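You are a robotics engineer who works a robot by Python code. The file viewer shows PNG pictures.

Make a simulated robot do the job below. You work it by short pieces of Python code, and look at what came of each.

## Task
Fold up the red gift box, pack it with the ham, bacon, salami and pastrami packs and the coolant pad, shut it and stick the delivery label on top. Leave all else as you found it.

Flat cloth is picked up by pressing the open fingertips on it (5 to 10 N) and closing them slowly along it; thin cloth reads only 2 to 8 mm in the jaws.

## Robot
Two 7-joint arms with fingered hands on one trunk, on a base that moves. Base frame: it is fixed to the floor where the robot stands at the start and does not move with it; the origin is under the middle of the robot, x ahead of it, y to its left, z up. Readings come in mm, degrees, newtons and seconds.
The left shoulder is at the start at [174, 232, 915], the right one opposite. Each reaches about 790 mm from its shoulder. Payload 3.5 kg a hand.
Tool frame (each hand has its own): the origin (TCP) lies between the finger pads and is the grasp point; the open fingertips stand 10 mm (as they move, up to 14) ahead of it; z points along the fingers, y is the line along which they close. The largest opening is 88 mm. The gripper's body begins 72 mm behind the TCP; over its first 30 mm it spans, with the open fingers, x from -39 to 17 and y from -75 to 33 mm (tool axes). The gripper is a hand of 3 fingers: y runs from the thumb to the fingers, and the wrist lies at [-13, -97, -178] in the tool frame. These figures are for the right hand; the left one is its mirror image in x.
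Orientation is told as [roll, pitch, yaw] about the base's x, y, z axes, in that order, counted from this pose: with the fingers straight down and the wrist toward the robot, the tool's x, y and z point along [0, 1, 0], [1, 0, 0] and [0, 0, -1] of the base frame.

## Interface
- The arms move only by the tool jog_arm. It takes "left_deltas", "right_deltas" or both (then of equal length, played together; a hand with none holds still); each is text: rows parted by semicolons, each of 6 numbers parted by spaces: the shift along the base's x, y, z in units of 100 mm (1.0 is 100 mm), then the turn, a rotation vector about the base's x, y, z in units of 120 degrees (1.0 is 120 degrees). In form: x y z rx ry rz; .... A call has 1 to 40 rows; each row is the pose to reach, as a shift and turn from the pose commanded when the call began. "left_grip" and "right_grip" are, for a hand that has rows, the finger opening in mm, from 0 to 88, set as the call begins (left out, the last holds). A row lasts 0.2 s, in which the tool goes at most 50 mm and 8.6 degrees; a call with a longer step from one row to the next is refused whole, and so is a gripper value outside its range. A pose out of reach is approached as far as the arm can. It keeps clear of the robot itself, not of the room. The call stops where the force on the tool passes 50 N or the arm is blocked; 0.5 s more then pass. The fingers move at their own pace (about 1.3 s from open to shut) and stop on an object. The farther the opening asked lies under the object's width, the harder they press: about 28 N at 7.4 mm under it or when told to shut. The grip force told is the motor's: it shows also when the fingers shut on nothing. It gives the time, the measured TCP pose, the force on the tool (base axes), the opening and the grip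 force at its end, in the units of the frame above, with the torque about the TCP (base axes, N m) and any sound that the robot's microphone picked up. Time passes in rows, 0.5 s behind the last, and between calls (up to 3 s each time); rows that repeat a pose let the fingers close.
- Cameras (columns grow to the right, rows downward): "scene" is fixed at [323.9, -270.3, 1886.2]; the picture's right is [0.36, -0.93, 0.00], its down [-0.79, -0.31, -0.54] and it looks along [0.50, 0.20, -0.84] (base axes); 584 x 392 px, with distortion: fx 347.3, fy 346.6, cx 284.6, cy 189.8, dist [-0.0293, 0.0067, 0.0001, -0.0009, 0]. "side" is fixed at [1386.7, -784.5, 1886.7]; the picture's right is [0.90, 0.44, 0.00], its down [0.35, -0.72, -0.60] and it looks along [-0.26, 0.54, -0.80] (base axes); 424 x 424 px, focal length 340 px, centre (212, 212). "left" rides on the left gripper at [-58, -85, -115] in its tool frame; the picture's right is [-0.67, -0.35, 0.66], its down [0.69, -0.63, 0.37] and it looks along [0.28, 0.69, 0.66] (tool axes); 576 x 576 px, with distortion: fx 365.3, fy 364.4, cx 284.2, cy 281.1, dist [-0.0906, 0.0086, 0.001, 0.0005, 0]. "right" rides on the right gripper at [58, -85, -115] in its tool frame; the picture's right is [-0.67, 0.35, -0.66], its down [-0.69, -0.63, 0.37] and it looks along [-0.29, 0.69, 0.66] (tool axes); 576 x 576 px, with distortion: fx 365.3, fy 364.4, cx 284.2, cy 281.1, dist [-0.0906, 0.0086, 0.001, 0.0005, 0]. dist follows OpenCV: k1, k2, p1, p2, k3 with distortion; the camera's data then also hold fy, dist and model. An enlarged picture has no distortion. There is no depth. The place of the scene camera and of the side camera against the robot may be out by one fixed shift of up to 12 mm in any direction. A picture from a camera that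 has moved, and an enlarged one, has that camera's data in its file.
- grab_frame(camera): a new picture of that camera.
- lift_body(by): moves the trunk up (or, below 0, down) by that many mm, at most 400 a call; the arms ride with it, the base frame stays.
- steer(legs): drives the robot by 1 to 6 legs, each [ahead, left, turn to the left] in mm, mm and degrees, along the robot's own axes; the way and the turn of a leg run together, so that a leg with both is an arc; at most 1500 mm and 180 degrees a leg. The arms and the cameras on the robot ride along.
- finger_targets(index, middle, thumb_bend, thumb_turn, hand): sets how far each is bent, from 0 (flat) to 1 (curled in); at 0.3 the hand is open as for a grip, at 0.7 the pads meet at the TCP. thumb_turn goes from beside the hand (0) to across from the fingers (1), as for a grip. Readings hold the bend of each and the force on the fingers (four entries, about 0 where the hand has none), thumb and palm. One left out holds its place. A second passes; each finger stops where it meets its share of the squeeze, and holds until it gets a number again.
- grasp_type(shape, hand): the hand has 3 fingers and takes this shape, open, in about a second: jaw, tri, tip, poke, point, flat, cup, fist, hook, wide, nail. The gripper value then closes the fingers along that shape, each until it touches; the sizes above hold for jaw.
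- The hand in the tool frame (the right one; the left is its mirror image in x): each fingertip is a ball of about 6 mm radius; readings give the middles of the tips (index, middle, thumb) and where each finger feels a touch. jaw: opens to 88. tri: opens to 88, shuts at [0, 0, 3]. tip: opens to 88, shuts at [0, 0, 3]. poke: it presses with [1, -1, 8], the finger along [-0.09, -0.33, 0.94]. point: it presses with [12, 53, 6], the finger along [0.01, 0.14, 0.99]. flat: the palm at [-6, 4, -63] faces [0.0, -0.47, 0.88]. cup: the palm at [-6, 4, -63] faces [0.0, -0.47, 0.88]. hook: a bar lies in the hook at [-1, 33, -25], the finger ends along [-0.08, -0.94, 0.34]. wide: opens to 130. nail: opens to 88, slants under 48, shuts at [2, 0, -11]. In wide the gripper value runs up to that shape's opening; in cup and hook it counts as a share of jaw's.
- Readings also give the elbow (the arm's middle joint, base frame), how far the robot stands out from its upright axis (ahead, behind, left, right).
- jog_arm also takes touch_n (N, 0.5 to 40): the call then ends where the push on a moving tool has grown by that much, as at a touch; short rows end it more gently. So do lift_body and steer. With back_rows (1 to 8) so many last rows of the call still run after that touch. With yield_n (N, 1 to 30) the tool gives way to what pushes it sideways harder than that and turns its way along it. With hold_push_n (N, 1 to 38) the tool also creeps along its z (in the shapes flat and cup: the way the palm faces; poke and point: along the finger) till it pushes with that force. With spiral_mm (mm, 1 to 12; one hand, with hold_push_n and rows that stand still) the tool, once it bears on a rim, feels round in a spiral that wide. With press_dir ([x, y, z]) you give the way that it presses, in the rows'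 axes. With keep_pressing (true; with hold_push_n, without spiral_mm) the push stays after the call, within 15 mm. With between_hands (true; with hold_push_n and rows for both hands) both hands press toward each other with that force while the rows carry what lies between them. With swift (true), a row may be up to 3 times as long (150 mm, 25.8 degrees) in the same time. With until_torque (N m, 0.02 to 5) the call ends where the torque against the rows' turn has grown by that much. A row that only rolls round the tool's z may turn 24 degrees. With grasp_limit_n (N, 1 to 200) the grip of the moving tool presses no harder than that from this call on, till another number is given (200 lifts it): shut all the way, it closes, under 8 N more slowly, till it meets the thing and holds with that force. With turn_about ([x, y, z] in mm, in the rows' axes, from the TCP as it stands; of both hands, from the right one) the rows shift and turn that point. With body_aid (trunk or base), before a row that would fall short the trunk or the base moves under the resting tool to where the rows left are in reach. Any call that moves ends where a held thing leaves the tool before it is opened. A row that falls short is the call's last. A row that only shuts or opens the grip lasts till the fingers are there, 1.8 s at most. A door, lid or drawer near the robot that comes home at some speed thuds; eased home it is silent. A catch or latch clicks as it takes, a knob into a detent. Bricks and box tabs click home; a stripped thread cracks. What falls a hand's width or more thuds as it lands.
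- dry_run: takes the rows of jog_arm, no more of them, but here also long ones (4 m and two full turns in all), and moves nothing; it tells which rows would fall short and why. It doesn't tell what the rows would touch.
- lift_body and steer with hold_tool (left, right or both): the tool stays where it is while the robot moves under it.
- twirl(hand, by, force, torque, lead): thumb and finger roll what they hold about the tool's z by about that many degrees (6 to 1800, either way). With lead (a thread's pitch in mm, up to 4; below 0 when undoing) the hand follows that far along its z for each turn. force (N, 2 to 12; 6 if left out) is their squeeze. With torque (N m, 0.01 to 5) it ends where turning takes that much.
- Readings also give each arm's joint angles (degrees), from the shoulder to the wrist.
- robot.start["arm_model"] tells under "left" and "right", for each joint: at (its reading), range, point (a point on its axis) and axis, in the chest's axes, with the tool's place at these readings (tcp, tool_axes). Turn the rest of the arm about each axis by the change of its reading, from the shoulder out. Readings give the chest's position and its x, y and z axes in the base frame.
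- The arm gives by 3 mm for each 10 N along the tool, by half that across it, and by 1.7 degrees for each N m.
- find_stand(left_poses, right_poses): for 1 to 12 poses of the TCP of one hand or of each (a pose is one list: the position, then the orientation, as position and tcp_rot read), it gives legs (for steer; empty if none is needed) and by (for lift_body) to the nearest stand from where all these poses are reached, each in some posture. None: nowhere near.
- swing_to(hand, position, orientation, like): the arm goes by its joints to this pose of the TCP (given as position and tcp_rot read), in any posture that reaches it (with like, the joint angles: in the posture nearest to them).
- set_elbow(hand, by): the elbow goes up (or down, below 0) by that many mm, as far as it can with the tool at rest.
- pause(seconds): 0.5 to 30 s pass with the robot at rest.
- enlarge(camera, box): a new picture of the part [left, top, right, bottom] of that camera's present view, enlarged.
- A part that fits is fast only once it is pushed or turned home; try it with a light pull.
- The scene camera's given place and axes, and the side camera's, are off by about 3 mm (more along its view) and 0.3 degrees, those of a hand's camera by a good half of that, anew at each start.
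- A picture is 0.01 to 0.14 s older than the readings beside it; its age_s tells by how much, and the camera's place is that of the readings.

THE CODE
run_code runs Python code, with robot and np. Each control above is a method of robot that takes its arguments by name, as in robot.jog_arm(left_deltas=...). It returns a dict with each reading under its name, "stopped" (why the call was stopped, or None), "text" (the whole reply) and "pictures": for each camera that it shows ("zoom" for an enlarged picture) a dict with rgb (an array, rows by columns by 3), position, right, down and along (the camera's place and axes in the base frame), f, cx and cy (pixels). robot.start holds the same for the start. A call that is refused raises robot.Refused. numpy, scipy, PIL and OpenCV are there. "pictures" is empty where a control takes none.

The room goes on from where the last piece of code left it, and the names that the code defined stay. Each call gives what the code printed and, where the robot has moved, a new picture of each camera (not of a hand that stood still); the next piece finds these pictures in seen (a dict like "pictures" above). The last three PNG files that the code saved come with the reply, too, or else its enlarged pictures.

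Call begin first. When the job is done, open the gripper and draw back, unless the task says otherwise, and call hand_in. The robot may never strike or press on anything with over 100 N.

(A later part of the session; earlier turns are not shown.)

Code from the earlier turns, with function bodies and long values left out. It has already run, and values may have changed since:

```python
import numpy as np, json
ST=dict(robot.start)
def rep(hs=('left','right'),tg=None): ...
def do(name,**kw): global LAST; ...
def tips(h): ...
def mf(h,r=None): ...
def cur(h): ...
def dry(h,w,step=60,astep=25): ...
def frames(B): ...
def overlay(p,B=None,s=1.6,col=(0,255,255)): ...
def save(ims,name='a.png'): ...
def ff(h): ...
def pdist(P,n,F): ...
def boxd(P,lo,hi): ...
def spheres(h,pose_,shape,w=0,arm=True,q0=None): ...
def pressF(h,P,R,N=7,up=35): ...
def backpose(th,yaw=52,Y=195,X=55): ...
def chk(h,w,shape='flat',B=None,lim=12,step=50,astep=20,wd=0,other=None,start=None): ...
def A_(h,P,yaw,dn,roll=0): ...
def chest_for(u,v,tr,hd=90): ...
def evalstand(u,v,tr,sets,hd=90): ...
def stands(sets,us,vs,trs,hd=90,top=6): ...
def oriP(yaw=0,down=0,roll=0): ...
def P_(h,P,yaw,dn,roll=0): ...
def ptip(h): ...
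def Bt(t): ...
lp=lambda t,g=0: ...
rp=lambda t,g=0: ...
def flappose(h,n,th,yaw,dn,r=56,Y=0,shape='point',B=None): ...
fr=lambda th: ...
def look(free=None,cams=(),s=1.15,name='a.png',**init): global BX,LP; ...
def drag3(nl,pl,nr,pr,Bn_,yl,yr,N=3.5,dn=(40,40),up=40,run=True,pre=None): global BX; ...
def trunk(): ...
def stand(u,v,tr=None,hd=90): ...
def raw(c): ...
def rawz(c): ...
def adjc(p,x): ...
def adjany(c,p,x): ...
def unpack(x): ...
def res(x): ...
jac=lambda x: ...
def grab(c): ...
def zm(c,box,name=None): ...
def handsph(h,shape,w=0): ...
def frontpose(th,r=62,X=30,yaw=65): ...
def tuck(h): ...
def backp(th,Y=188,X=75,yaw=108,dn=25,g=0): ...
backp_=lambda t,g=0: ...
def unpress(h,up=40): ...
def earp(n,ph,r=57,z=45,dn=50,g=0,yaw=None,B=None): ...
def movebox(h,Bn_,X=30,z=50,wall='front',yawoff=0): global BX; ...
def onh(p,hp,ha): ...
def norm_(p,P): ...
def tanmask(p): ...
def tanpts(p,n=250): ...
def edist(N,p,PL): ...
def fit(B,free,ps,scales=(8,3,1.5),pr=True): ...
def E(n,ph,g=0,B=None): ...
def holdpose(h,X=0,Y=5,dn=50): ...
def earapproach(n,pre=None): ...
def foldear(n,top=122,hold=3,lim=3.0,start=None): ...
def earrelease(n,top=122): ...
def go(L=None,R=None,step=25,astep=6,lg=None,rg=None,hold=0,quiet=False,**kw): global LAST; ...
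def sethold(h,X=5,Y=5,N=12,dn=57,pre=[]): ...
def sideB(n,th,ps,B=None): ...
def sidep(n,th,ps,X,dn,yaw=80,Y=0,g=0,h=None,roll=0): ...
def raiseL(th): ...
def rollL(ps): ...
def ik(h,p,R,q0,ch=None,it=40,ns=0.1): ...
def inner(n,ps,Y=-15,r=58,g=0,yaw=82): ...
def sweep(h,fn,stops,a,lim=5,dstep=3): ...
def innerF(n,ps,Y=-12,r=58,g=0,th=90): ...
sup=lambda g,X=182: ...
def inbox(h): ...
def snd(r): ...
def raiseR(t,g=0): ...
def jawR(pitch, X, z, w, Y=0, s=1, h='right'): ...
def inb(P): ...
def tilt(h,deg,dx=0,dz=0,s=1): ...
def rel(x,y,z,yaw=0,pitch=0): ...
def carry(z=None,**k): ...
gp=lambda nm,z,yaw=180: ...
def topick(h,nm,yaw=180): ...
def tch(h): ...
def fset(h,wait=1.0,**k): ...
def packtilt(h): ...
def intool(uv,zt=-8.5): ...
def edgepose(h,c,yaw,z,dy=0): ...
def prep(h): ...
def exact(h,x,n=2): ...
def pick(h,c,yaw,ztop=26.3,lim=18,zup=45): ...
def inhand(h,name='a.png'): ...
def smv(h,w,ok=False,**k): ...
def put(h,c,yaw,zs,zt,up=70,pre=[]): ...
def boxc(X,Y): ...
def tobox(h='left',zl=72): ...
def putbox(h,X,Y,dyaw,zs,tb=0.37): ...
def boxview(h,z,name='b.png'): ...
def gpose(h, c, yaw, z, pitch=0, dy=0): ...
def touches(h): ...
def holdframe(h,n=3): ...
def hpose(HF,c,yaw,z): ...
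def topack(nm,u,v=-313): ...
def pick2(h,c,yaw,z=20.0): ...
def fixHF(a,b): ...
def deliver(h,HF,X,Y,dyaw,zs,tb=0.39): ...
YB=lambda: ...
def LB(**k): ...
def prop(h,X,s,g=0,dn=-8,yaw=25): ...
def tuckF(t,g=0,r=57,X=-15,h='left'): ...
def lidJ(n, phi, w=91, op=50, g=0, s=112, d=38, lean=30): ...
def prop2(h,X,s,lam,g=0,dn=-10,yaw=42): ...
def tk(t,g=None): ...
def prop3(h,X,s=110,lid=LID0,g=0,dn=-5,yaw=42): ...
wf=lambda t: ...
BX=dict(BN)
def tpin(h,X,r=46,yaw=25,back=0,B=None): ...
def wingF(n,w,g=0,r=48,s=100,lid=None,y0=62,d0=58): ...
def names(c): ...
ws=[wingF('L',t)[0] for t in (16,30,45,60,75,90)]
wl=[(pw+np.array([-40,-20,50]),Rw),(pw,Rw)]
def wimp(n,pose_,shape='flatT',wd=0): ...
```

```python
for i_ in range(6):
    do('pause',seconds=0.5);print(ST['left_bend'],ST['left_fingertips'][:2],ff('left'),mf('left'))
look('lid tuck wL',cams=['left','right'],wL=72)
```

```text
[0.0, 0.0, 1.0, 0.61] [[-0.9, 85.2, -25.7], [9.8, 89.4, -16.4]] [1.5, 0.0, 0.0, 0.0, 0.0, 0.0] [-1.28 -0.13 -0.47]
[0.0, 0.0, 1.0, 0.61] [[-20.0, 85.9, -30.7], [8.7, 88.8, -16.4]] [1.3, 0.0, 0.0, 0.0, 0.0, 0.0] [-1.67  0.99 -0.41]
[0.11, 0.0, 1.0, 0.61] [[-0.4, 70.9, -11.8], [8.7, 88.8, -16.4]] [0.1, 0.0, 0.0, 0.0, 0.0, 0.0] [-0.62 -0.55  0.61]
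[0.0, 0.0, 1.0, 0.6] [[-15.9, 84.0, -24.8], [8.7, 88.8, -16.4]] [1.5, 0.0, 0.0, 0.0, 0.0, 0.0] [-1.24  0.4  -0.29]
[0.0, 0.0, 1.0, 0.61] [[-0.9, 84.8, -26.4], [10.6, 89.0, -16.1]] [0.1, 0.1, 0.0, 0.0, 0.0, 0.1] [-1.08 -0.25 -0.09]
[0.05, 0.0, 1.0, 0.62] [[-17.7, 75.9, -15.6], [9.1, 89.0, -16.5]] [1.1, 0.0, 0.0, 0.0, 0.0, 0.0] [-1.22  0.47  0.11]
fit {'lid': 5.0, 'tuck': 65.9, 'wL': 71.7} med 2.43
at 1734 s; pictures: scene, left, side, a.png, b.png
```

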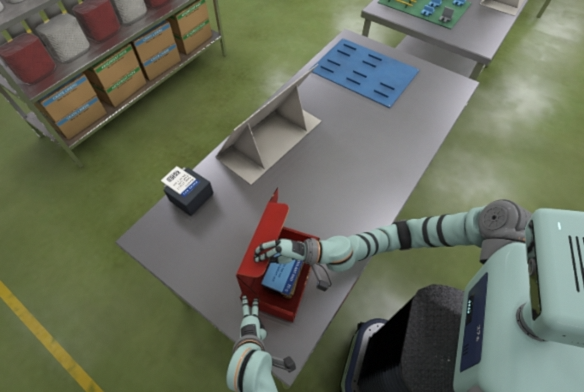

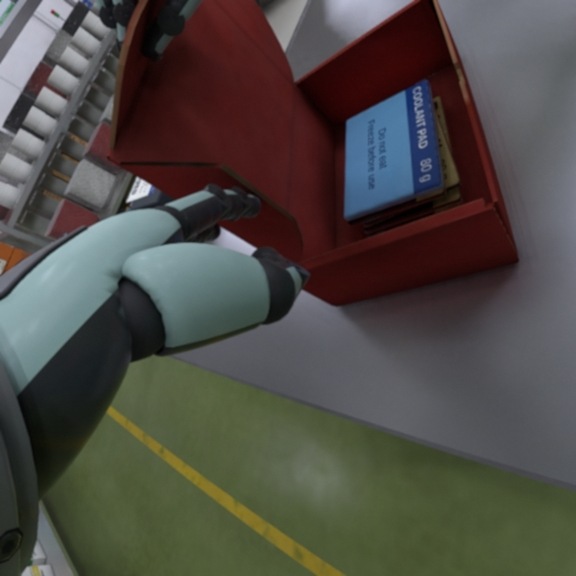

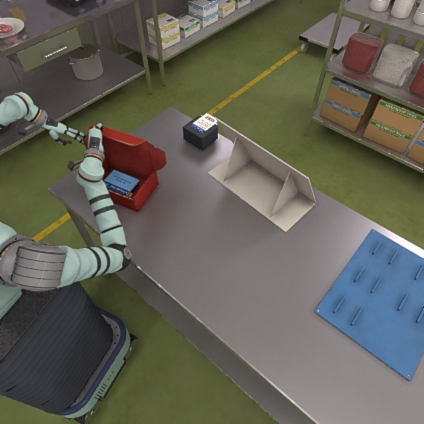

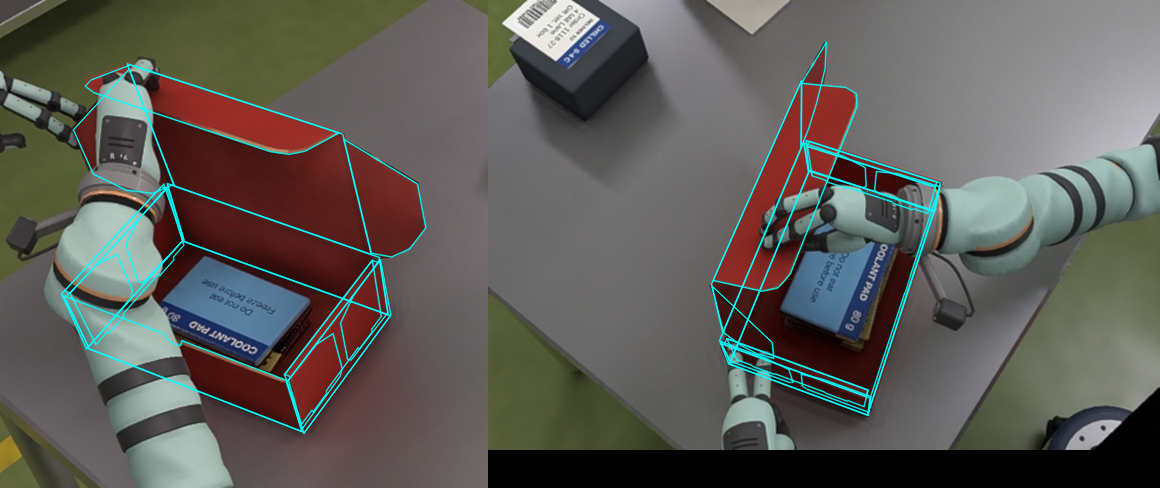

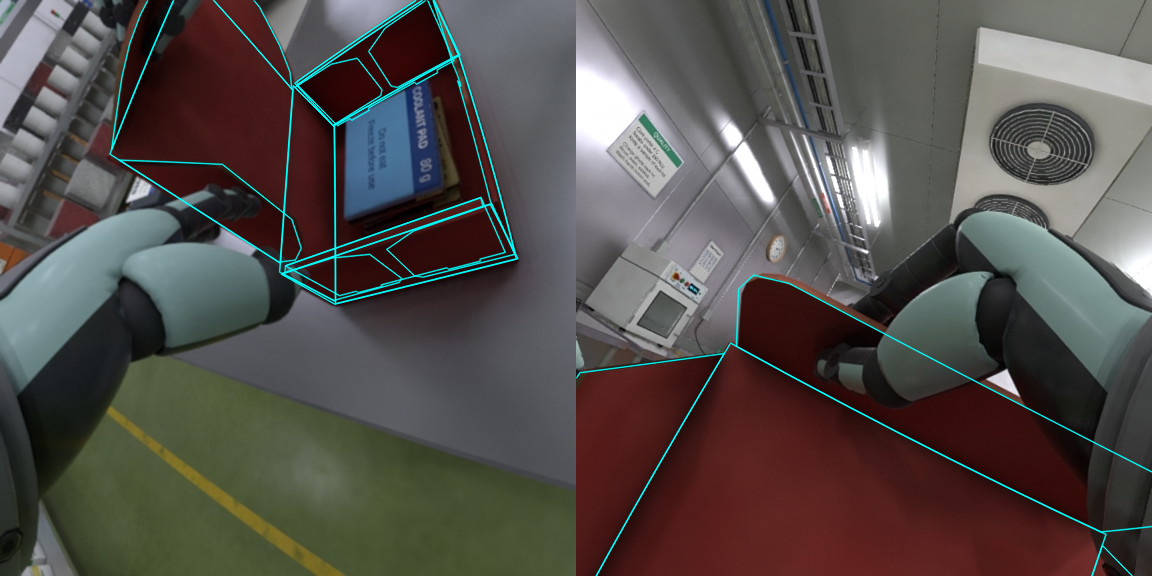

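```python
r=smv('left',[wingF('L',40,g=10)[0],wingF('L',30,g=25)[0]],step=12,hold=3)
for i_ in range(3):
    do('pause',seconds=0.5);print(ST['left_bend'],ST['left_fingertips'][:2],ff('left'),mf('left'))
look('u v yaw lid tuck wL',cams=['left','right'],wL=58)
```

```text
L [  2.5 165.2 175.3] err 1.1/0.3 F [0.3 0.4 0.3] w 40.5 g 0.1 ff [0.1, 0.0, 0.1, 0.0, 0.0, 0.0] el [-127. -147.  284.] q [68, 50, -36, 80, 113, -99, 8]
[0.0, 0.0, 1.0, 0.61] [[-9.7, 81.0, -21.0], [9.1, 89.0, -16.5]] [0.0, 0.1, 0.0, 0.1, 0.0, 0.0] [-0.32 -0.02 -0.27]
[0.0, 0.0, 1.0, 0.61] [[-9.7, 81.0, -21.0], [9.1, 89.0, -16.5]] [0.0, 0.1, 0.0, 0.0, 0.0, 0.0] [-0.25  0.46 -0.06]
[0.0, 0.0, 1.0, 0.61] [[-9.7, 81.0, -21.0], [9.1, 89.0, -16.5]] [0.0, 0.1, 0.1, 0.1, 0.0, 0.1] [ 0.16 -0.13 -0.07]
fit {'u': 242.4, 'v': 203.7, 'yaw': 376.2, 'lid': 4.6, 'tuck': 66.1, 'wL': 50.3} med 2.26
at 1738 s; pictures: scene, left, side, a.png, b.png
```

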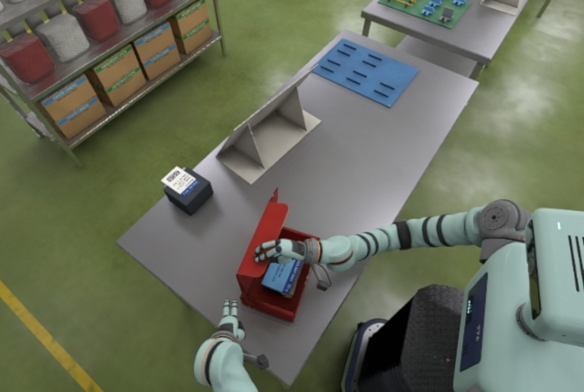

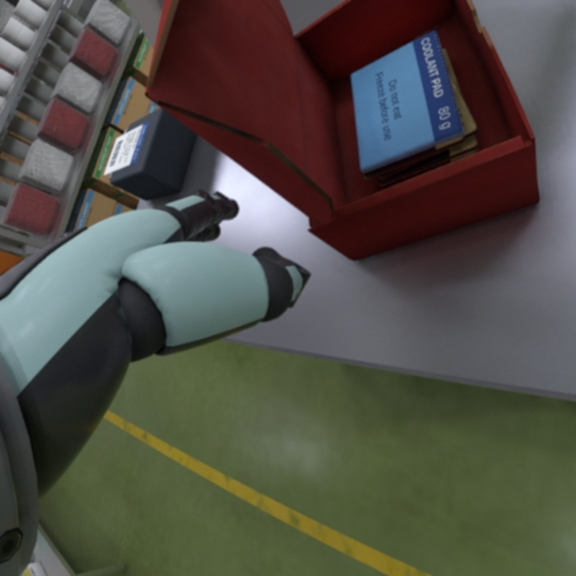

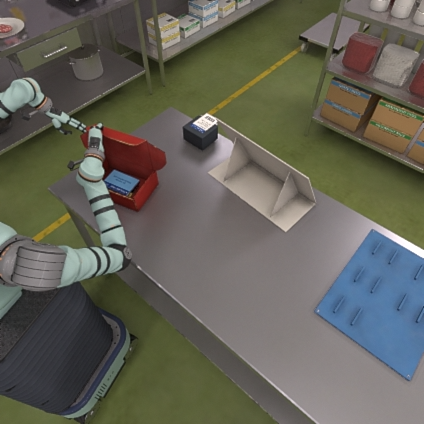

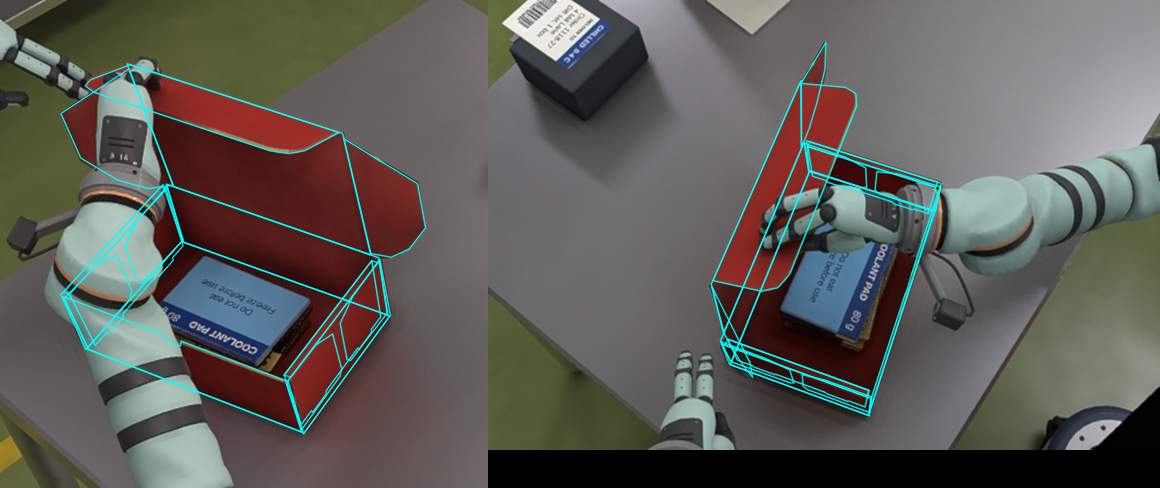

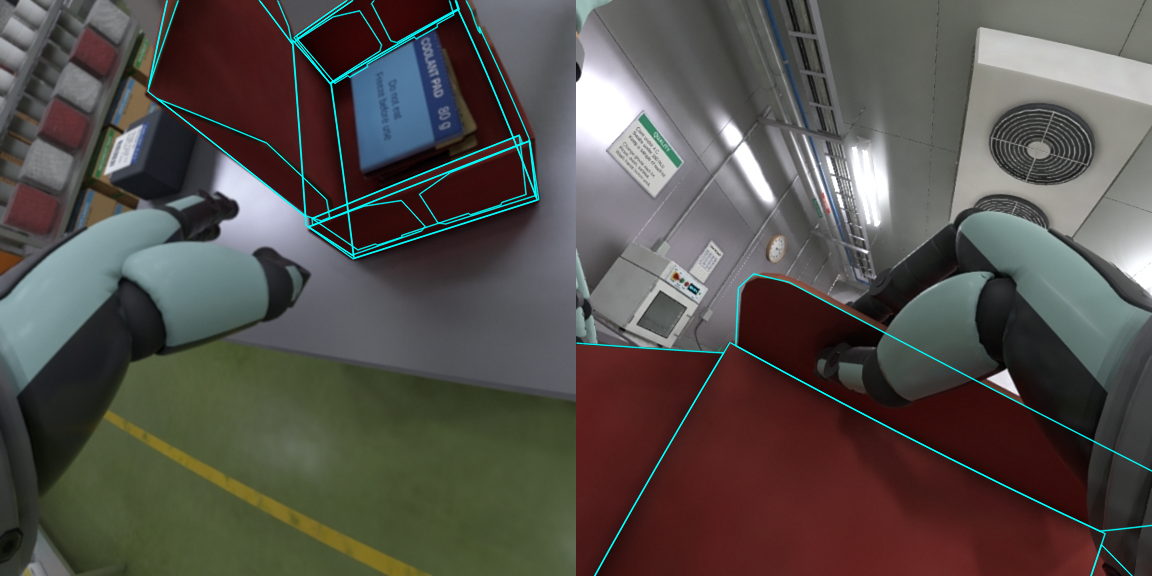

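```python
pl_,Rl_=cur('left')
r=smv('left',[(pl_+np.array([-50,-40,70]),Rl_)],hold=0)
do('grasp_type',shape='jaw',hand='left')
r=smv('right',[cur('right')],hold=5,rg=36,grasp_limit_n=200)
do('pause',seconds=0.5)
BX['tuck']=64
w_=[tpin('right',-62,back=60),tpin('right',60,back=100,yaw=35)]
chk('right',w_,'jaw',wd=36);assert dry('right',w_)
r=smv('right',w_[:1],step=15);r=smv('right',w_[1:])
pr_,Rr_=wingF('R',0,g=40)[0]
wr=[(pr_+np.array([60,-30,110]),Rr_),(pr_+np.array([50,10,30]),Rr_),(pr_,Rr_)]
chk('right',wr,'flatT');dry('right',wr+[wingF('R',t)[0] for t in (0,15,30,45,60,75)])
look('u v yaw lid tuck wL wR')
```

```text
L [-48.7 124.7 247.7] err 2.2/0.2 F [ 0.4  0.5 -0.8] w 40.6 g 0.2 ff [0.0, 0.0, 0.0, 0.1, 0.1, 0.0] el [-155. -176.  324.] q [71, 61, -33, 83, 126, -107, 11]
R [173.2 222.4 254.2] err 1.2/0.2 F [-0.6  0.  -1.2] w 35.8 g 0.0 ff [0.0, 0.0, 0.0, 0.0, 0.0, 0.0] el [536. -44. 101.] q [41, 12, -29, 105, -19, -39, 70]
chk right n 6 ik 0 marg 18 q6 -45..-19 
dry right 5 every row is in reach
R [210.9 179.3 272.4] err 1.8/0.3 F [-0.3 -0.5  0. ] w 35.8 g 0.1 ff [0.1, 0.1, 0.0, 0.1, 0.0, 0.0] el [564. -64.  81.] q [35, 16, -29, 120, -14, -46, 67]
R [364.9 195.4 280.5] err 4.8/0.4 F [-0.7  0.1  0.2] w 35.8 g 0.0 ff [0.0, 0.0, 0.0, 0.0, 0.0, 0.0] el [733. -91. 136.] q [22, 47, -13, 127, 4, -20, 71]
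chk right n 9 ik 0 marg 8 q6 -11..97 thumb-wR 8@8
dry right 13 every row is in reach
fit {'u': 241.8, 'v': 204.6, 'yaw': 376.5, 'lid': 5.1, 'tuck': 63.0, 'wL': 50.9, 'wR': 3.0} med 0.99
at 1747 s; pictures: scene, right, left, side, a.png
```

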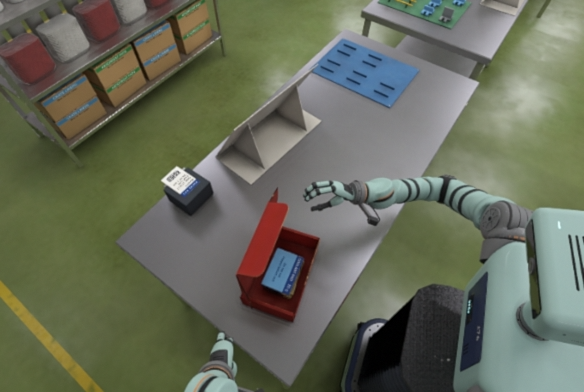

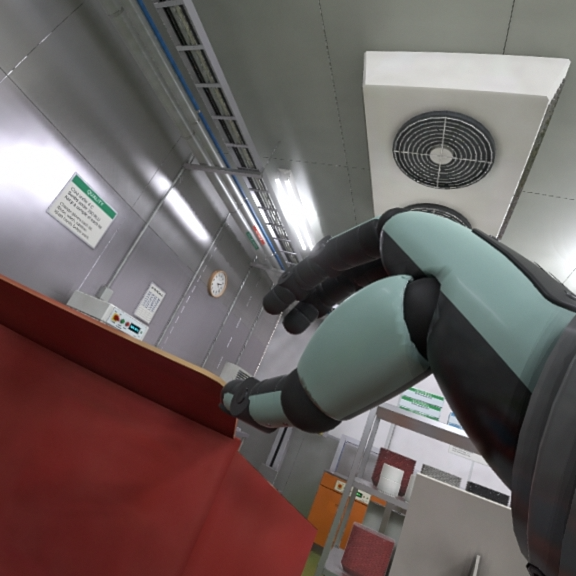

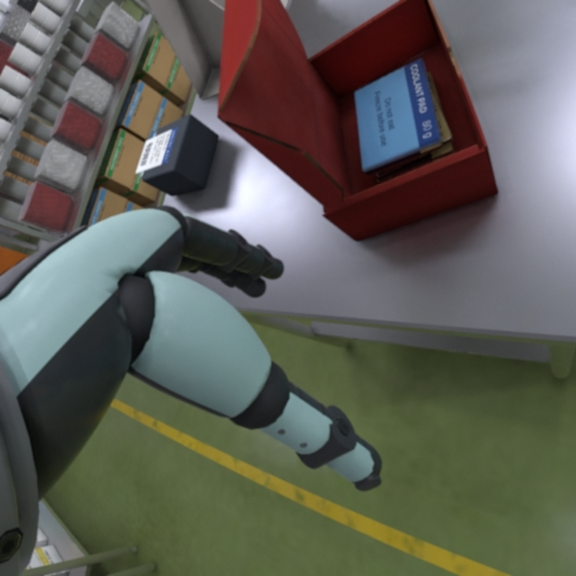

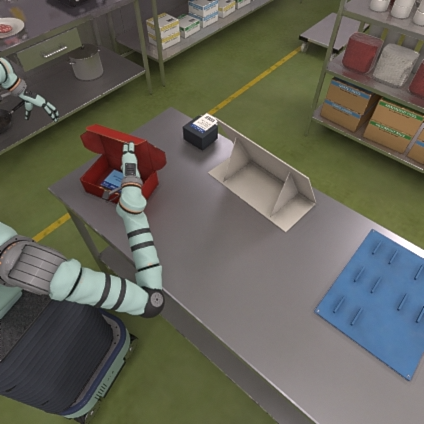

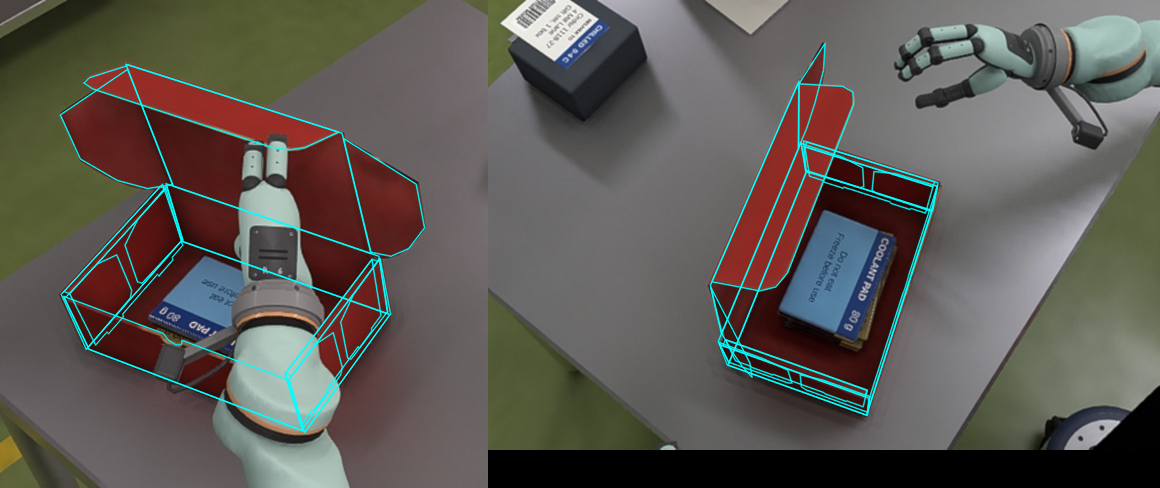

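```python
BX.update(lid=4.8,wR=2,wL=50.5,tuck=63.5,yaw=376.3)
def wclr(n,pose_,w,shape='flatT'):
    h='right' if n=='R' else 'left';D,_,_=spheres(h,pose_,shape,0,arm=False);Fq=frames(LB(**{'w'+n:w}))
    return {k:int((pdist(S[:,:3],'w'+n,Fq)-S[:,3]).min()) for k,S in D.items()}
for t_,g_ in ((0,40),(0,30),(0,20),(8,15),(16,15),(30,5),(45,0),(75,0)):
    po=wingF('R',t_,g=g_,y0=55,d0=62)[0];a_=wimp('R',po);print(t_,g_,a_,wclr('R',po,max(a_ or 2,2)))
wlp=[A_('left',np.array([60,60,380.]),YB()-35,5),tpin('left',-30,back=100,yaw=35),tpin('left',62,back=60),tpin('left',62)]
wlp[0]=(np.array([20,60,310.]),wlp[1][1])
chk('left',wlp,'jaw',wd=40);dry('left',wlp)
```

```text
0 40 None {'flange': 101, 'cam': 143, 'palm': 42, 'index': 16, 'middle': 33, 'thumb': 2}
0 30 -5.0 {'flange': 101, 'cam': 148, 'palm': 40, 'index': 6, 'middle': 24, 'thumb': 6}
0 20 6.0 {'flange': 101, 'cam': 151, 'palm': 40, 'index': 0, 'middle': 18, 'thumb': 10}
8 15 18.0 {'flange': 103, 'cam': 150, 'palm': 41, 'index': 0, 'middle': 19, 'thumb': 13}
16 15 24.0 {'flange': 105, 'cam': 152, 'palm': 41, 'index': 0, 'middle': 19, 'thumb': 17}
30 5 45.0 {'flange': 111, 'cam': 156, 'palm': 45, 'index': 0, 'middle': 17, 'thumb': 28}
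45 0 61.0 {'flange': 118, 'cam': 163, 'palm': 51, 'index': 0, 'middle': 13, 'thumb': 38}
75 0 83.0 {'flange': 127, 'cam': 174, 'palm': 60, 'index': 0, 'middle': 6, 'thumb': 48}
chk left n 14 ik 0 marg 4 q6 -88..-26 
dry left 11 every row is in reach
at 1747 s; pictures: scene, side
```

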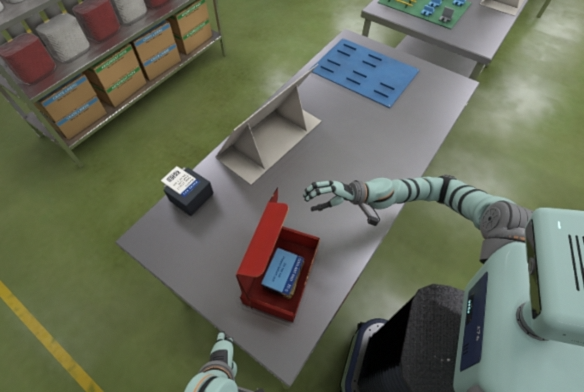

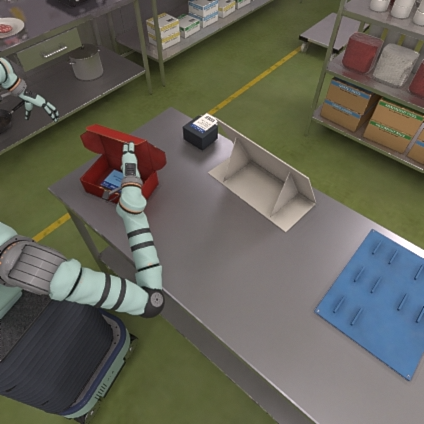

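```python
pr_,Rr_=wingF('R',0,g=35,y0=68)[0];print(wclr('R',(pr_,Rr_),2))
wr=[(pr_+np.array([60,-30,110]),Rr_),(pr_+np.array([50,10,30]),Rr_),(pr_,Rr_)]
chk('right',wr,'flatT');assert dry('right',wr+[wingF('R',t,y0=68)[0] for t in (0,15,30,45,60,75)])
r=smv('right',wr[:1]);tuck('right');do('pause',seconds=1.5)
r=smv('left',wlp[:3],lg=36,hold=1)
look('u v yaw lid tuck wL wR',cams=['left','right'])
```

```text
{'flange': 104, 'cam': 146, 'palm': 43, 'index': 12, 'middle': 31, 'thumb': 13}
chk right n 9 ik 6 marg 9 q6 -8..107 
dry right 13 right hand would fall short: row 6 (row 6: the arm is stretched; short by 17.0 mm and 0.0 degrees; another posture of the arm reaches the last pose; with body_aid the robot looks for a place from which the rows are in reach)
Traceback (most recent call last):
  File "code233", line 4, in <module>
    chk('right',wr,'flatT');assert dry('right',wr+[wingF('R',t,y0=68)[0] for t in (0,15,30,45,60,75)])
                                   ~~~^^^^^^^^^^^^^^^^^^^^^^^^^^^^^^^^^^^^^^^^^^^^^^^^^^^^^^^^^^^^^^^^
AssertionError
at 1747 s; pictures: scene, side
```

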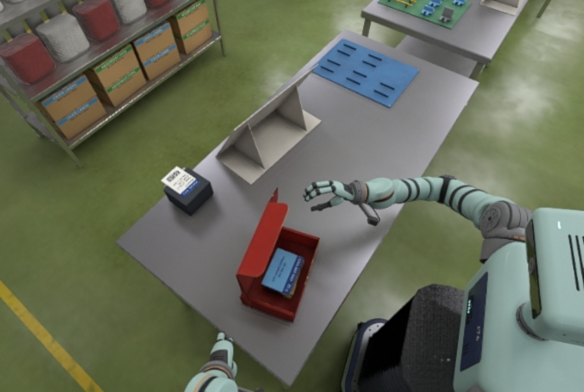

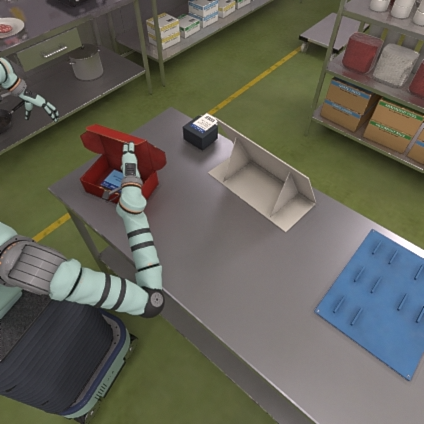

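```python
pr_,Rr_=wingF('R',0,g=35)[0];print(wclr('R',(pr_,Rr_),2))
wr=[(pr_+np.array([60,-40,110]),Rr_),(pr_+np.array([35,5,40]),Rr_),(pr_,Rr_)]
chk('right',wr,'flatT');assert dry('right',wr+[wingF('R',t)[0] for t in (0,15,30,45,60,75)])
r=smv('right',wr[:1]);tuck('right');do('pause',seconds=1.5)
r=smv('left',wlp[:3],lg=36,hold=1)
look('u v yaw lid tuck wL wR',cams=['left','right'])
```

```text
{'flange': 102, 'cam': 145, 'palm': 41, 'index': 11, 'middle': 29, 'thumb': 8}
chk right n 9 ik 0 marg 6 q6 -11..93 thumb-wR 8@8; index-wR 12@8
dry right 13 every row is in reach
R [505.7 300.1 302.7] err 2.5/0.3 F [-0.4 -0.   0.7] w 35.8 g 0.0 ff [0.0, 0.0, 0.0, 0.1, 0.1, 0.1] el [633.  24. 503.] q [125, 60, -127, 55, -56, 90, 93]
[[9.8, 80.8, -20.2], [-9.0, 57.8, -4.7], [15.2, 26.0, -21.7]] [0.0, 0.25, 1.0, 0.61]
L [280.1 201.1 275. ] err 2.5/0.5 F [-0.7 -0.6  0. ] w 34.8 g 0.1 ff [0.1, 0.0, 0.1, 0.1, 0.1, 0.1] el [ 128. -196.   78.] q [36, -7, -29, 108, -28, -44, 57]
fit {'u': 242.2, 'v': 204.8, 'yaw': 376.5, 'lid': 4.8, 'tuck': 64.3, 'wL': 50.3, 'wR': 2.7} med 1.74
at 1764 s; pictures: scene, right, left, side, a.png, b.png
```

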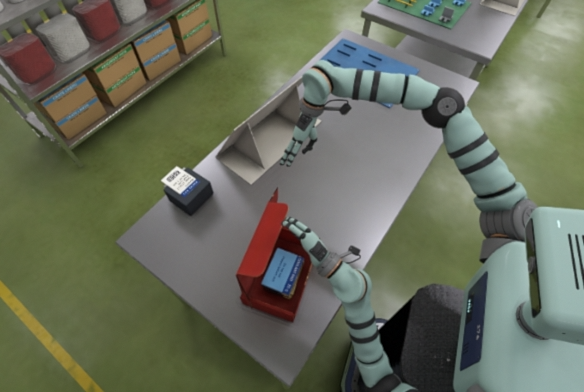

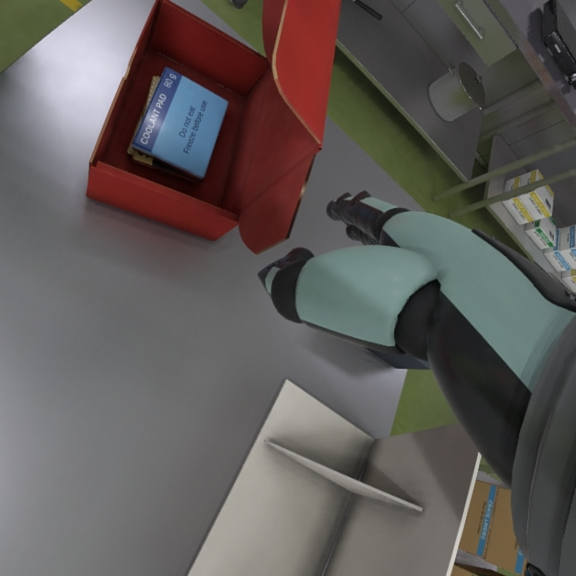

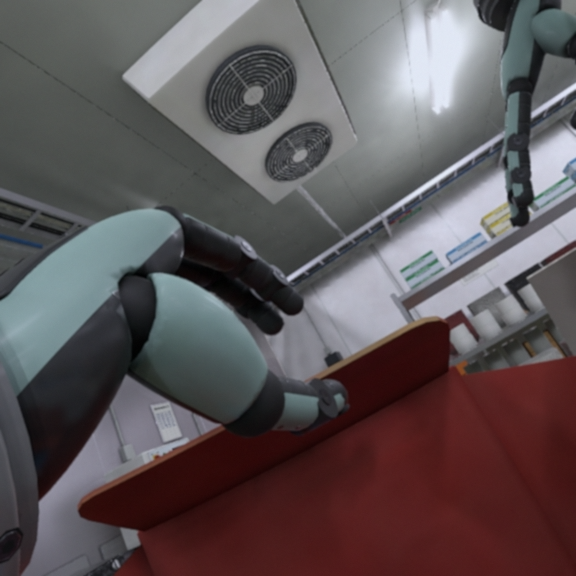

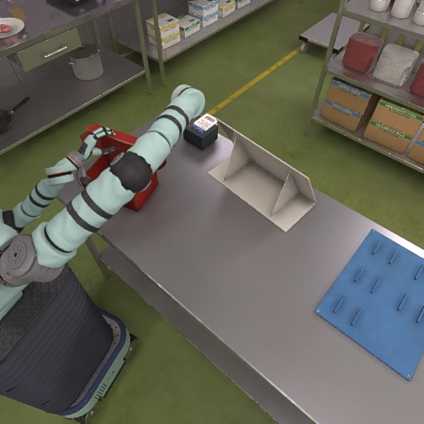

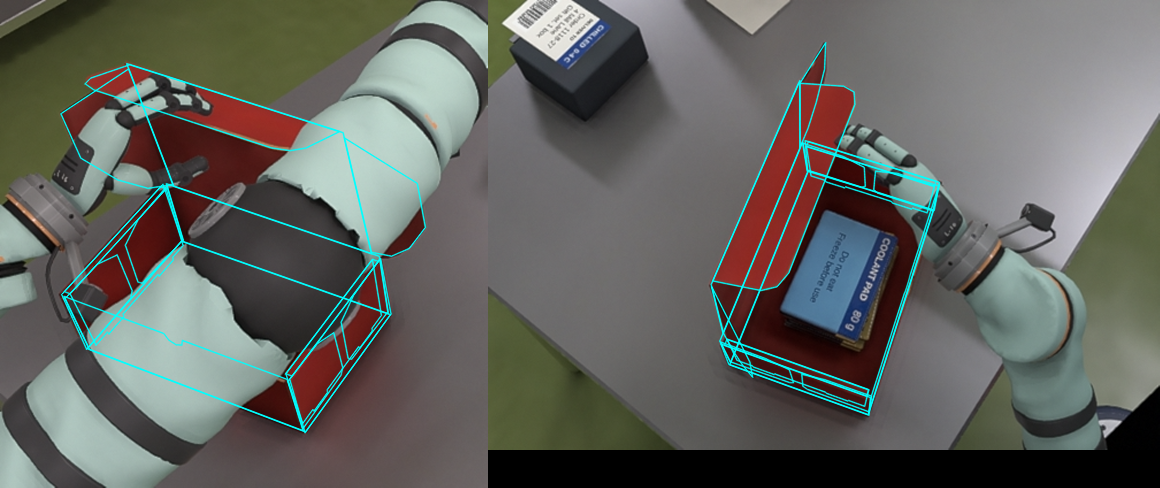

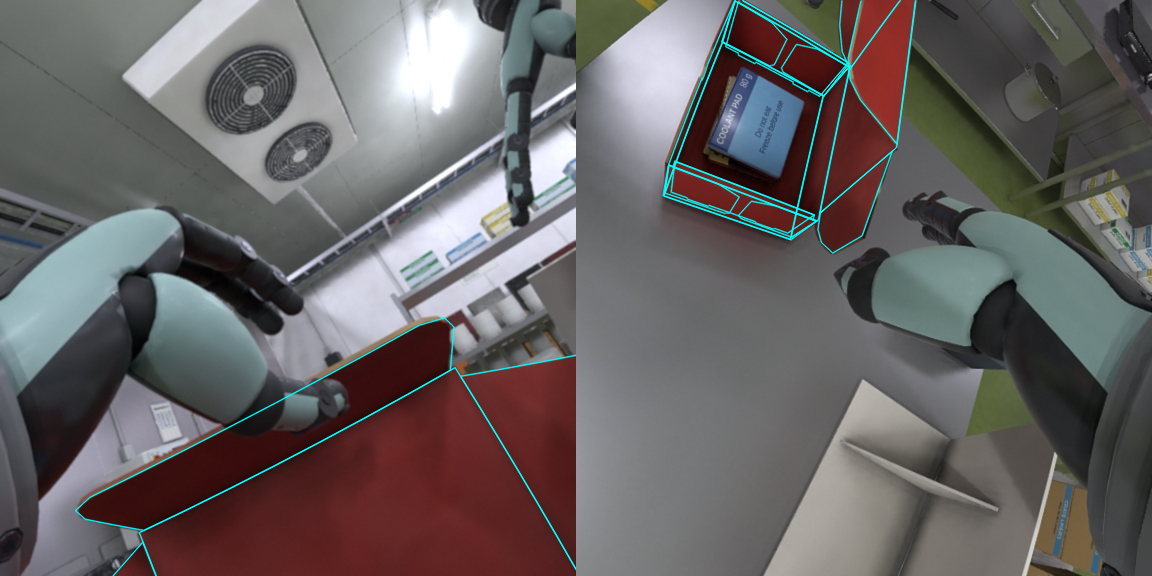

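```python
BX['tuck']=64
r=smv('left',[tpin('left',62)],step=15,hold=1)
r=smv('left',[tpin('left',62)],hold=6,lg=0,grasp_limit_n=10)
do('pause',seconds=1);rep()
print(ST['right_bend'],ST['right_fingertips'])
r=smv('right',wr[1:2]);r=smv('right',wr[2:],step=12,hold=2)
print(inb(tips('right')).round())
look(None,cams=['left','right'])
```

```text
L [294.  254.4 253.3] err 2.4/0.3 F [-0.   0.2  0.3] w 34.8 g 0.0 ff [0.1, 0.0, 0.1, 0.0, 0.0, 0.1] el [ 113. -160.  101.] q [44, -4, -31, 92, -39, -40, 76]
L [291.8 254.5 250.7] err 1.0/0.3 F [-0.2  0.3  2.6] w 0.0 g 10.3 ff [4.5, 3.1, 0.0, 0.0, 6.2, 0.0] el [ 113. -159.  107.] q [45, -4, -32, 92, -39, -40, 77]
L [291.8 254.3 250.9]  F [ 0.1 -0.6  1.5] w 0.0 g 10.1 ff [6.6, 4.3, 0.0, 0.1, 9.4, 0.1] el [ 111. -158.  102.] q [45, -4, -32, 92, -40, -40, 77]
R [505.8 301.4 303.2]  F [ 0.5  0.8 -0.3] w 40.2 g 0.0 ff [0.1, 0.1, 0.0, 0.0, 0.0, 0.1] el [634.  26. 502.] q [125, 60, -127, 55, -56, 90, 93]
[0.0, 0.0, 1.0, 0.61] [[9.8, 80.8, -20.2], [-9.2, 89.6, -16.0], [15.2, 26.0, -21.7]]
R [480.3 343.5 232. ] err 0.8/0.4 F [-0.   0.1 -0.3] w 40.2 g 0.1 ff [0.0, 0.0, 0.0, 0.0, 0.0, 0.1] el [582.  63. 440.] q [111, 48, -123, 36, -53, 90, 87]
R [447.1 338.6 193.2] err 2.5/0.3 F [-0.1 -0.4  0. ] w 39.6 g 0.1 ff [0.1, 0.0, 0.0, 0.0, 0.1, 0.0] el [577.  64. 429.] q [109, 46, -121, 42, -52, 81, 95]
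[[157. 101. 190.]
 [159. 121. 183.]
 [200.  71. 207.]]
at 1772 s; pictures: scene, right, left, side, a.png, b.png
```

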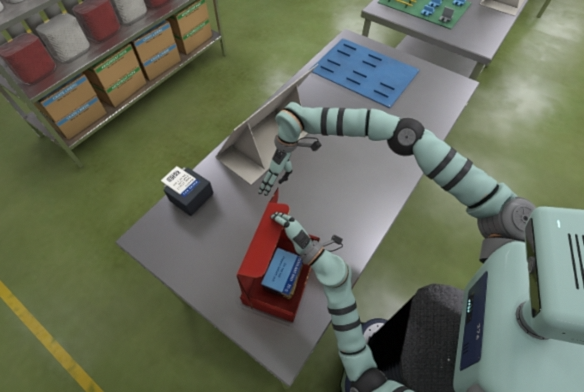

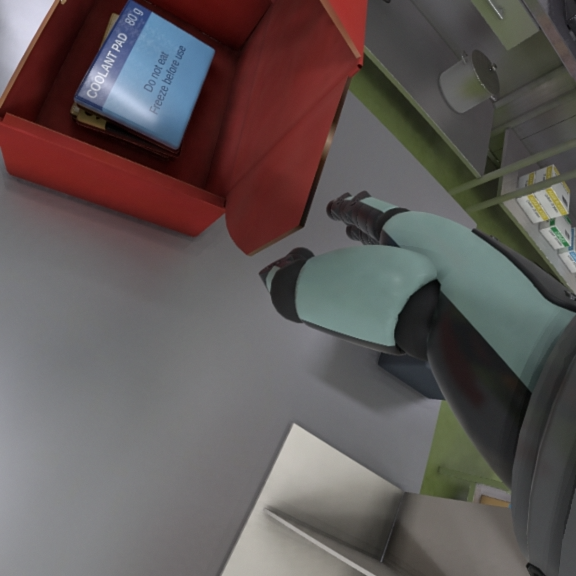

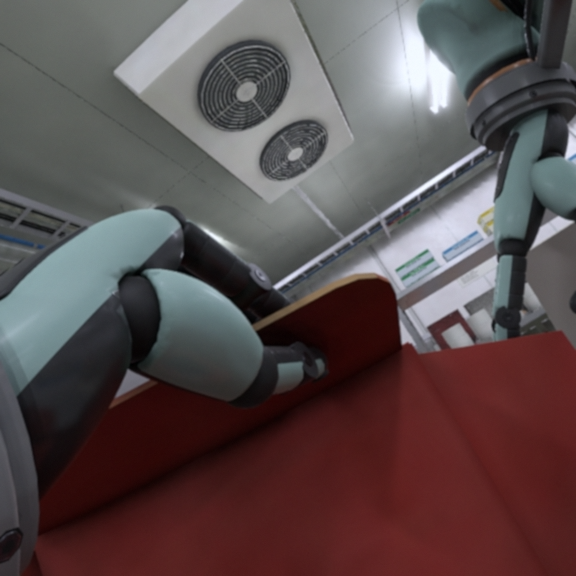

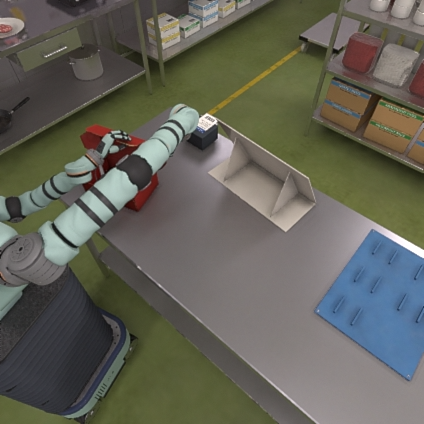

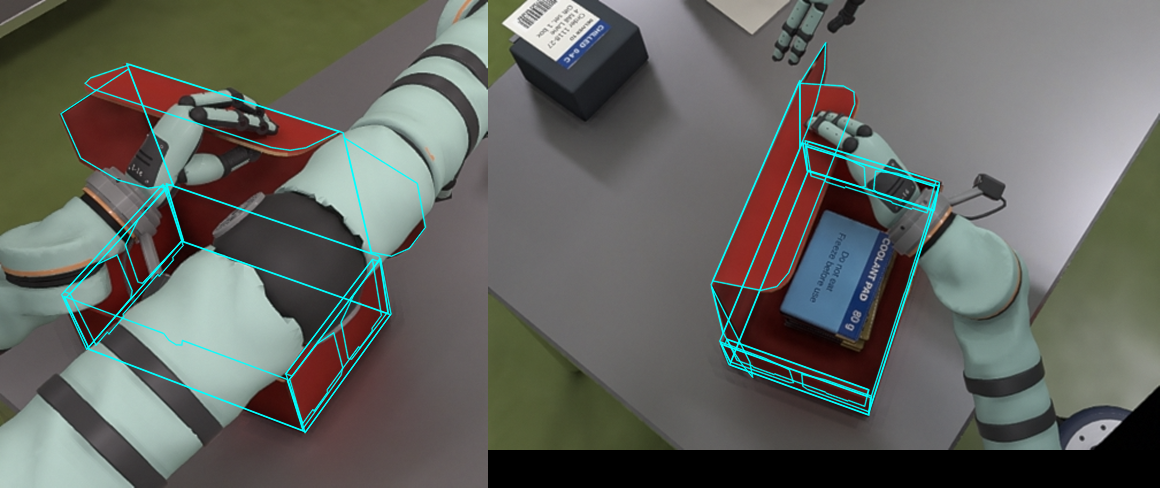

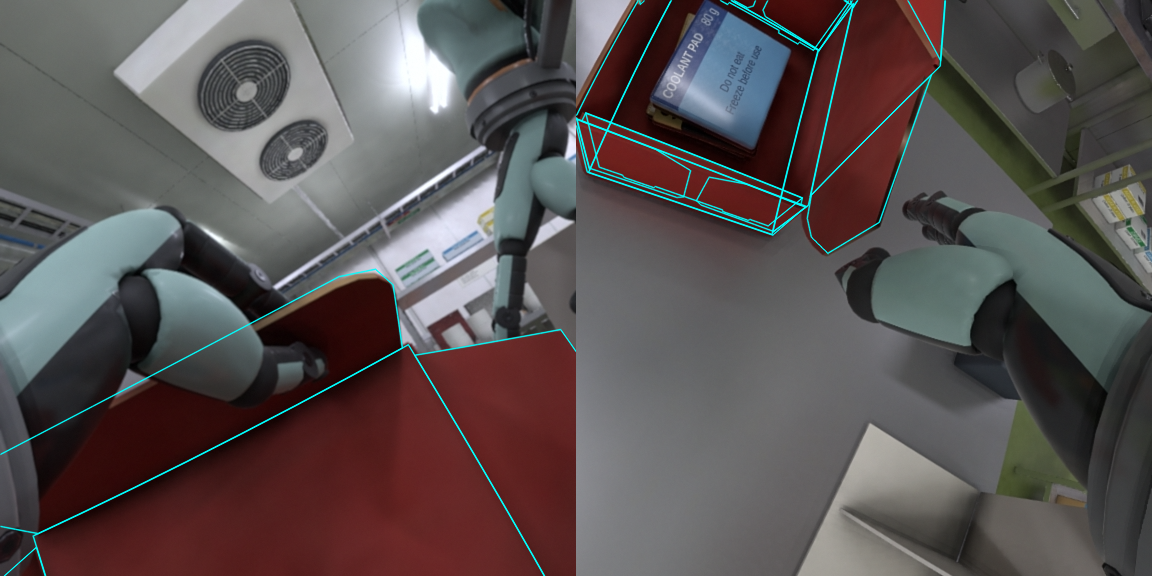

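```python
fnR=lambda t:wingF('R',t,g=np.interp(t,[0,40],[20,0]))
Do,_,_=spheres('left',cur('left'),'jaw',0)
chk('right',[fnR(t)[0] for t in (0,20,40,60,75)],'flatT',other=Do,B=LB(wR=90))
r=smv('right',[fnR(0)[0]],step=6,hold=0)
ok_=sweep('right',fnR,[35,60,73],0)
print(ST['right_bend'],ST['right_fingertips'])
Pk=[grab('right'),grab('left')]
r=smv('right',[wingF('R',55,g=5)[0],wingF('R',35,g=25)[0]],step=12,hold=3)
look('u v yaw lid tuck wL wR',cams=['left','right'],wR=54)
save([overlay(p_,s=1.0) for p_ in Pk],'c.png')
```

```text
chk right n 5 ik 0 marg 29 q6 40..78 index-wR 9@4
R [448.  324.2 191. ] err 1.7/0.5 F [-0.   1.6  0.4] w 39.6 g 0.1 ff [0.3, 0.1, 0.0, 0.1, 0.0, 0.0] el [595.  63. 449.] q [112, 51, -122, 52, -52, 75, 100]
35 [1.5, 0.0, 0.1, 0.0, 0.0, 0.0] [0.16 1.38 0.6 ] [674.  30. 460.]
60 [2.0, 0.1, 0.0, 0.1, 0.0, 0.0] [ 1.76  1.18 -0.4 ] [703.  17. 448.]
73 [1.2, 0.1, 0.0, 0.0, 0.0, 0.0] [ 1.96  0.81 -0.4 ] [715.  11. 442.]
[0.0, 0.0, 1.0, 0.61] [[20.8, 84.3, -25.3], [-9.5, 88.8, -16.0], [15.2, 26.0, -21.7]]
R [463.7 295.9 176.4] err 3.9/0.7 F [ 1.4 -0.1  0.5] w 39.9 g 0.1 ff [0.0, 0.0, 0.1, 0.0, 0.0, 0.0] el [667.  38. 449.] q [110, 65, -117, 71, -48, 59, 106]
fit {'u': 241.5, 'v': 203.3, 'yaw': 375.7, 'lid': 4.9, 'tuck': 66.8, 'wL': 51.3, 'wR': 53.9} med 2.14
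at 1782 s; pictures: scene, right, side, a.png, b.png, c.png
```

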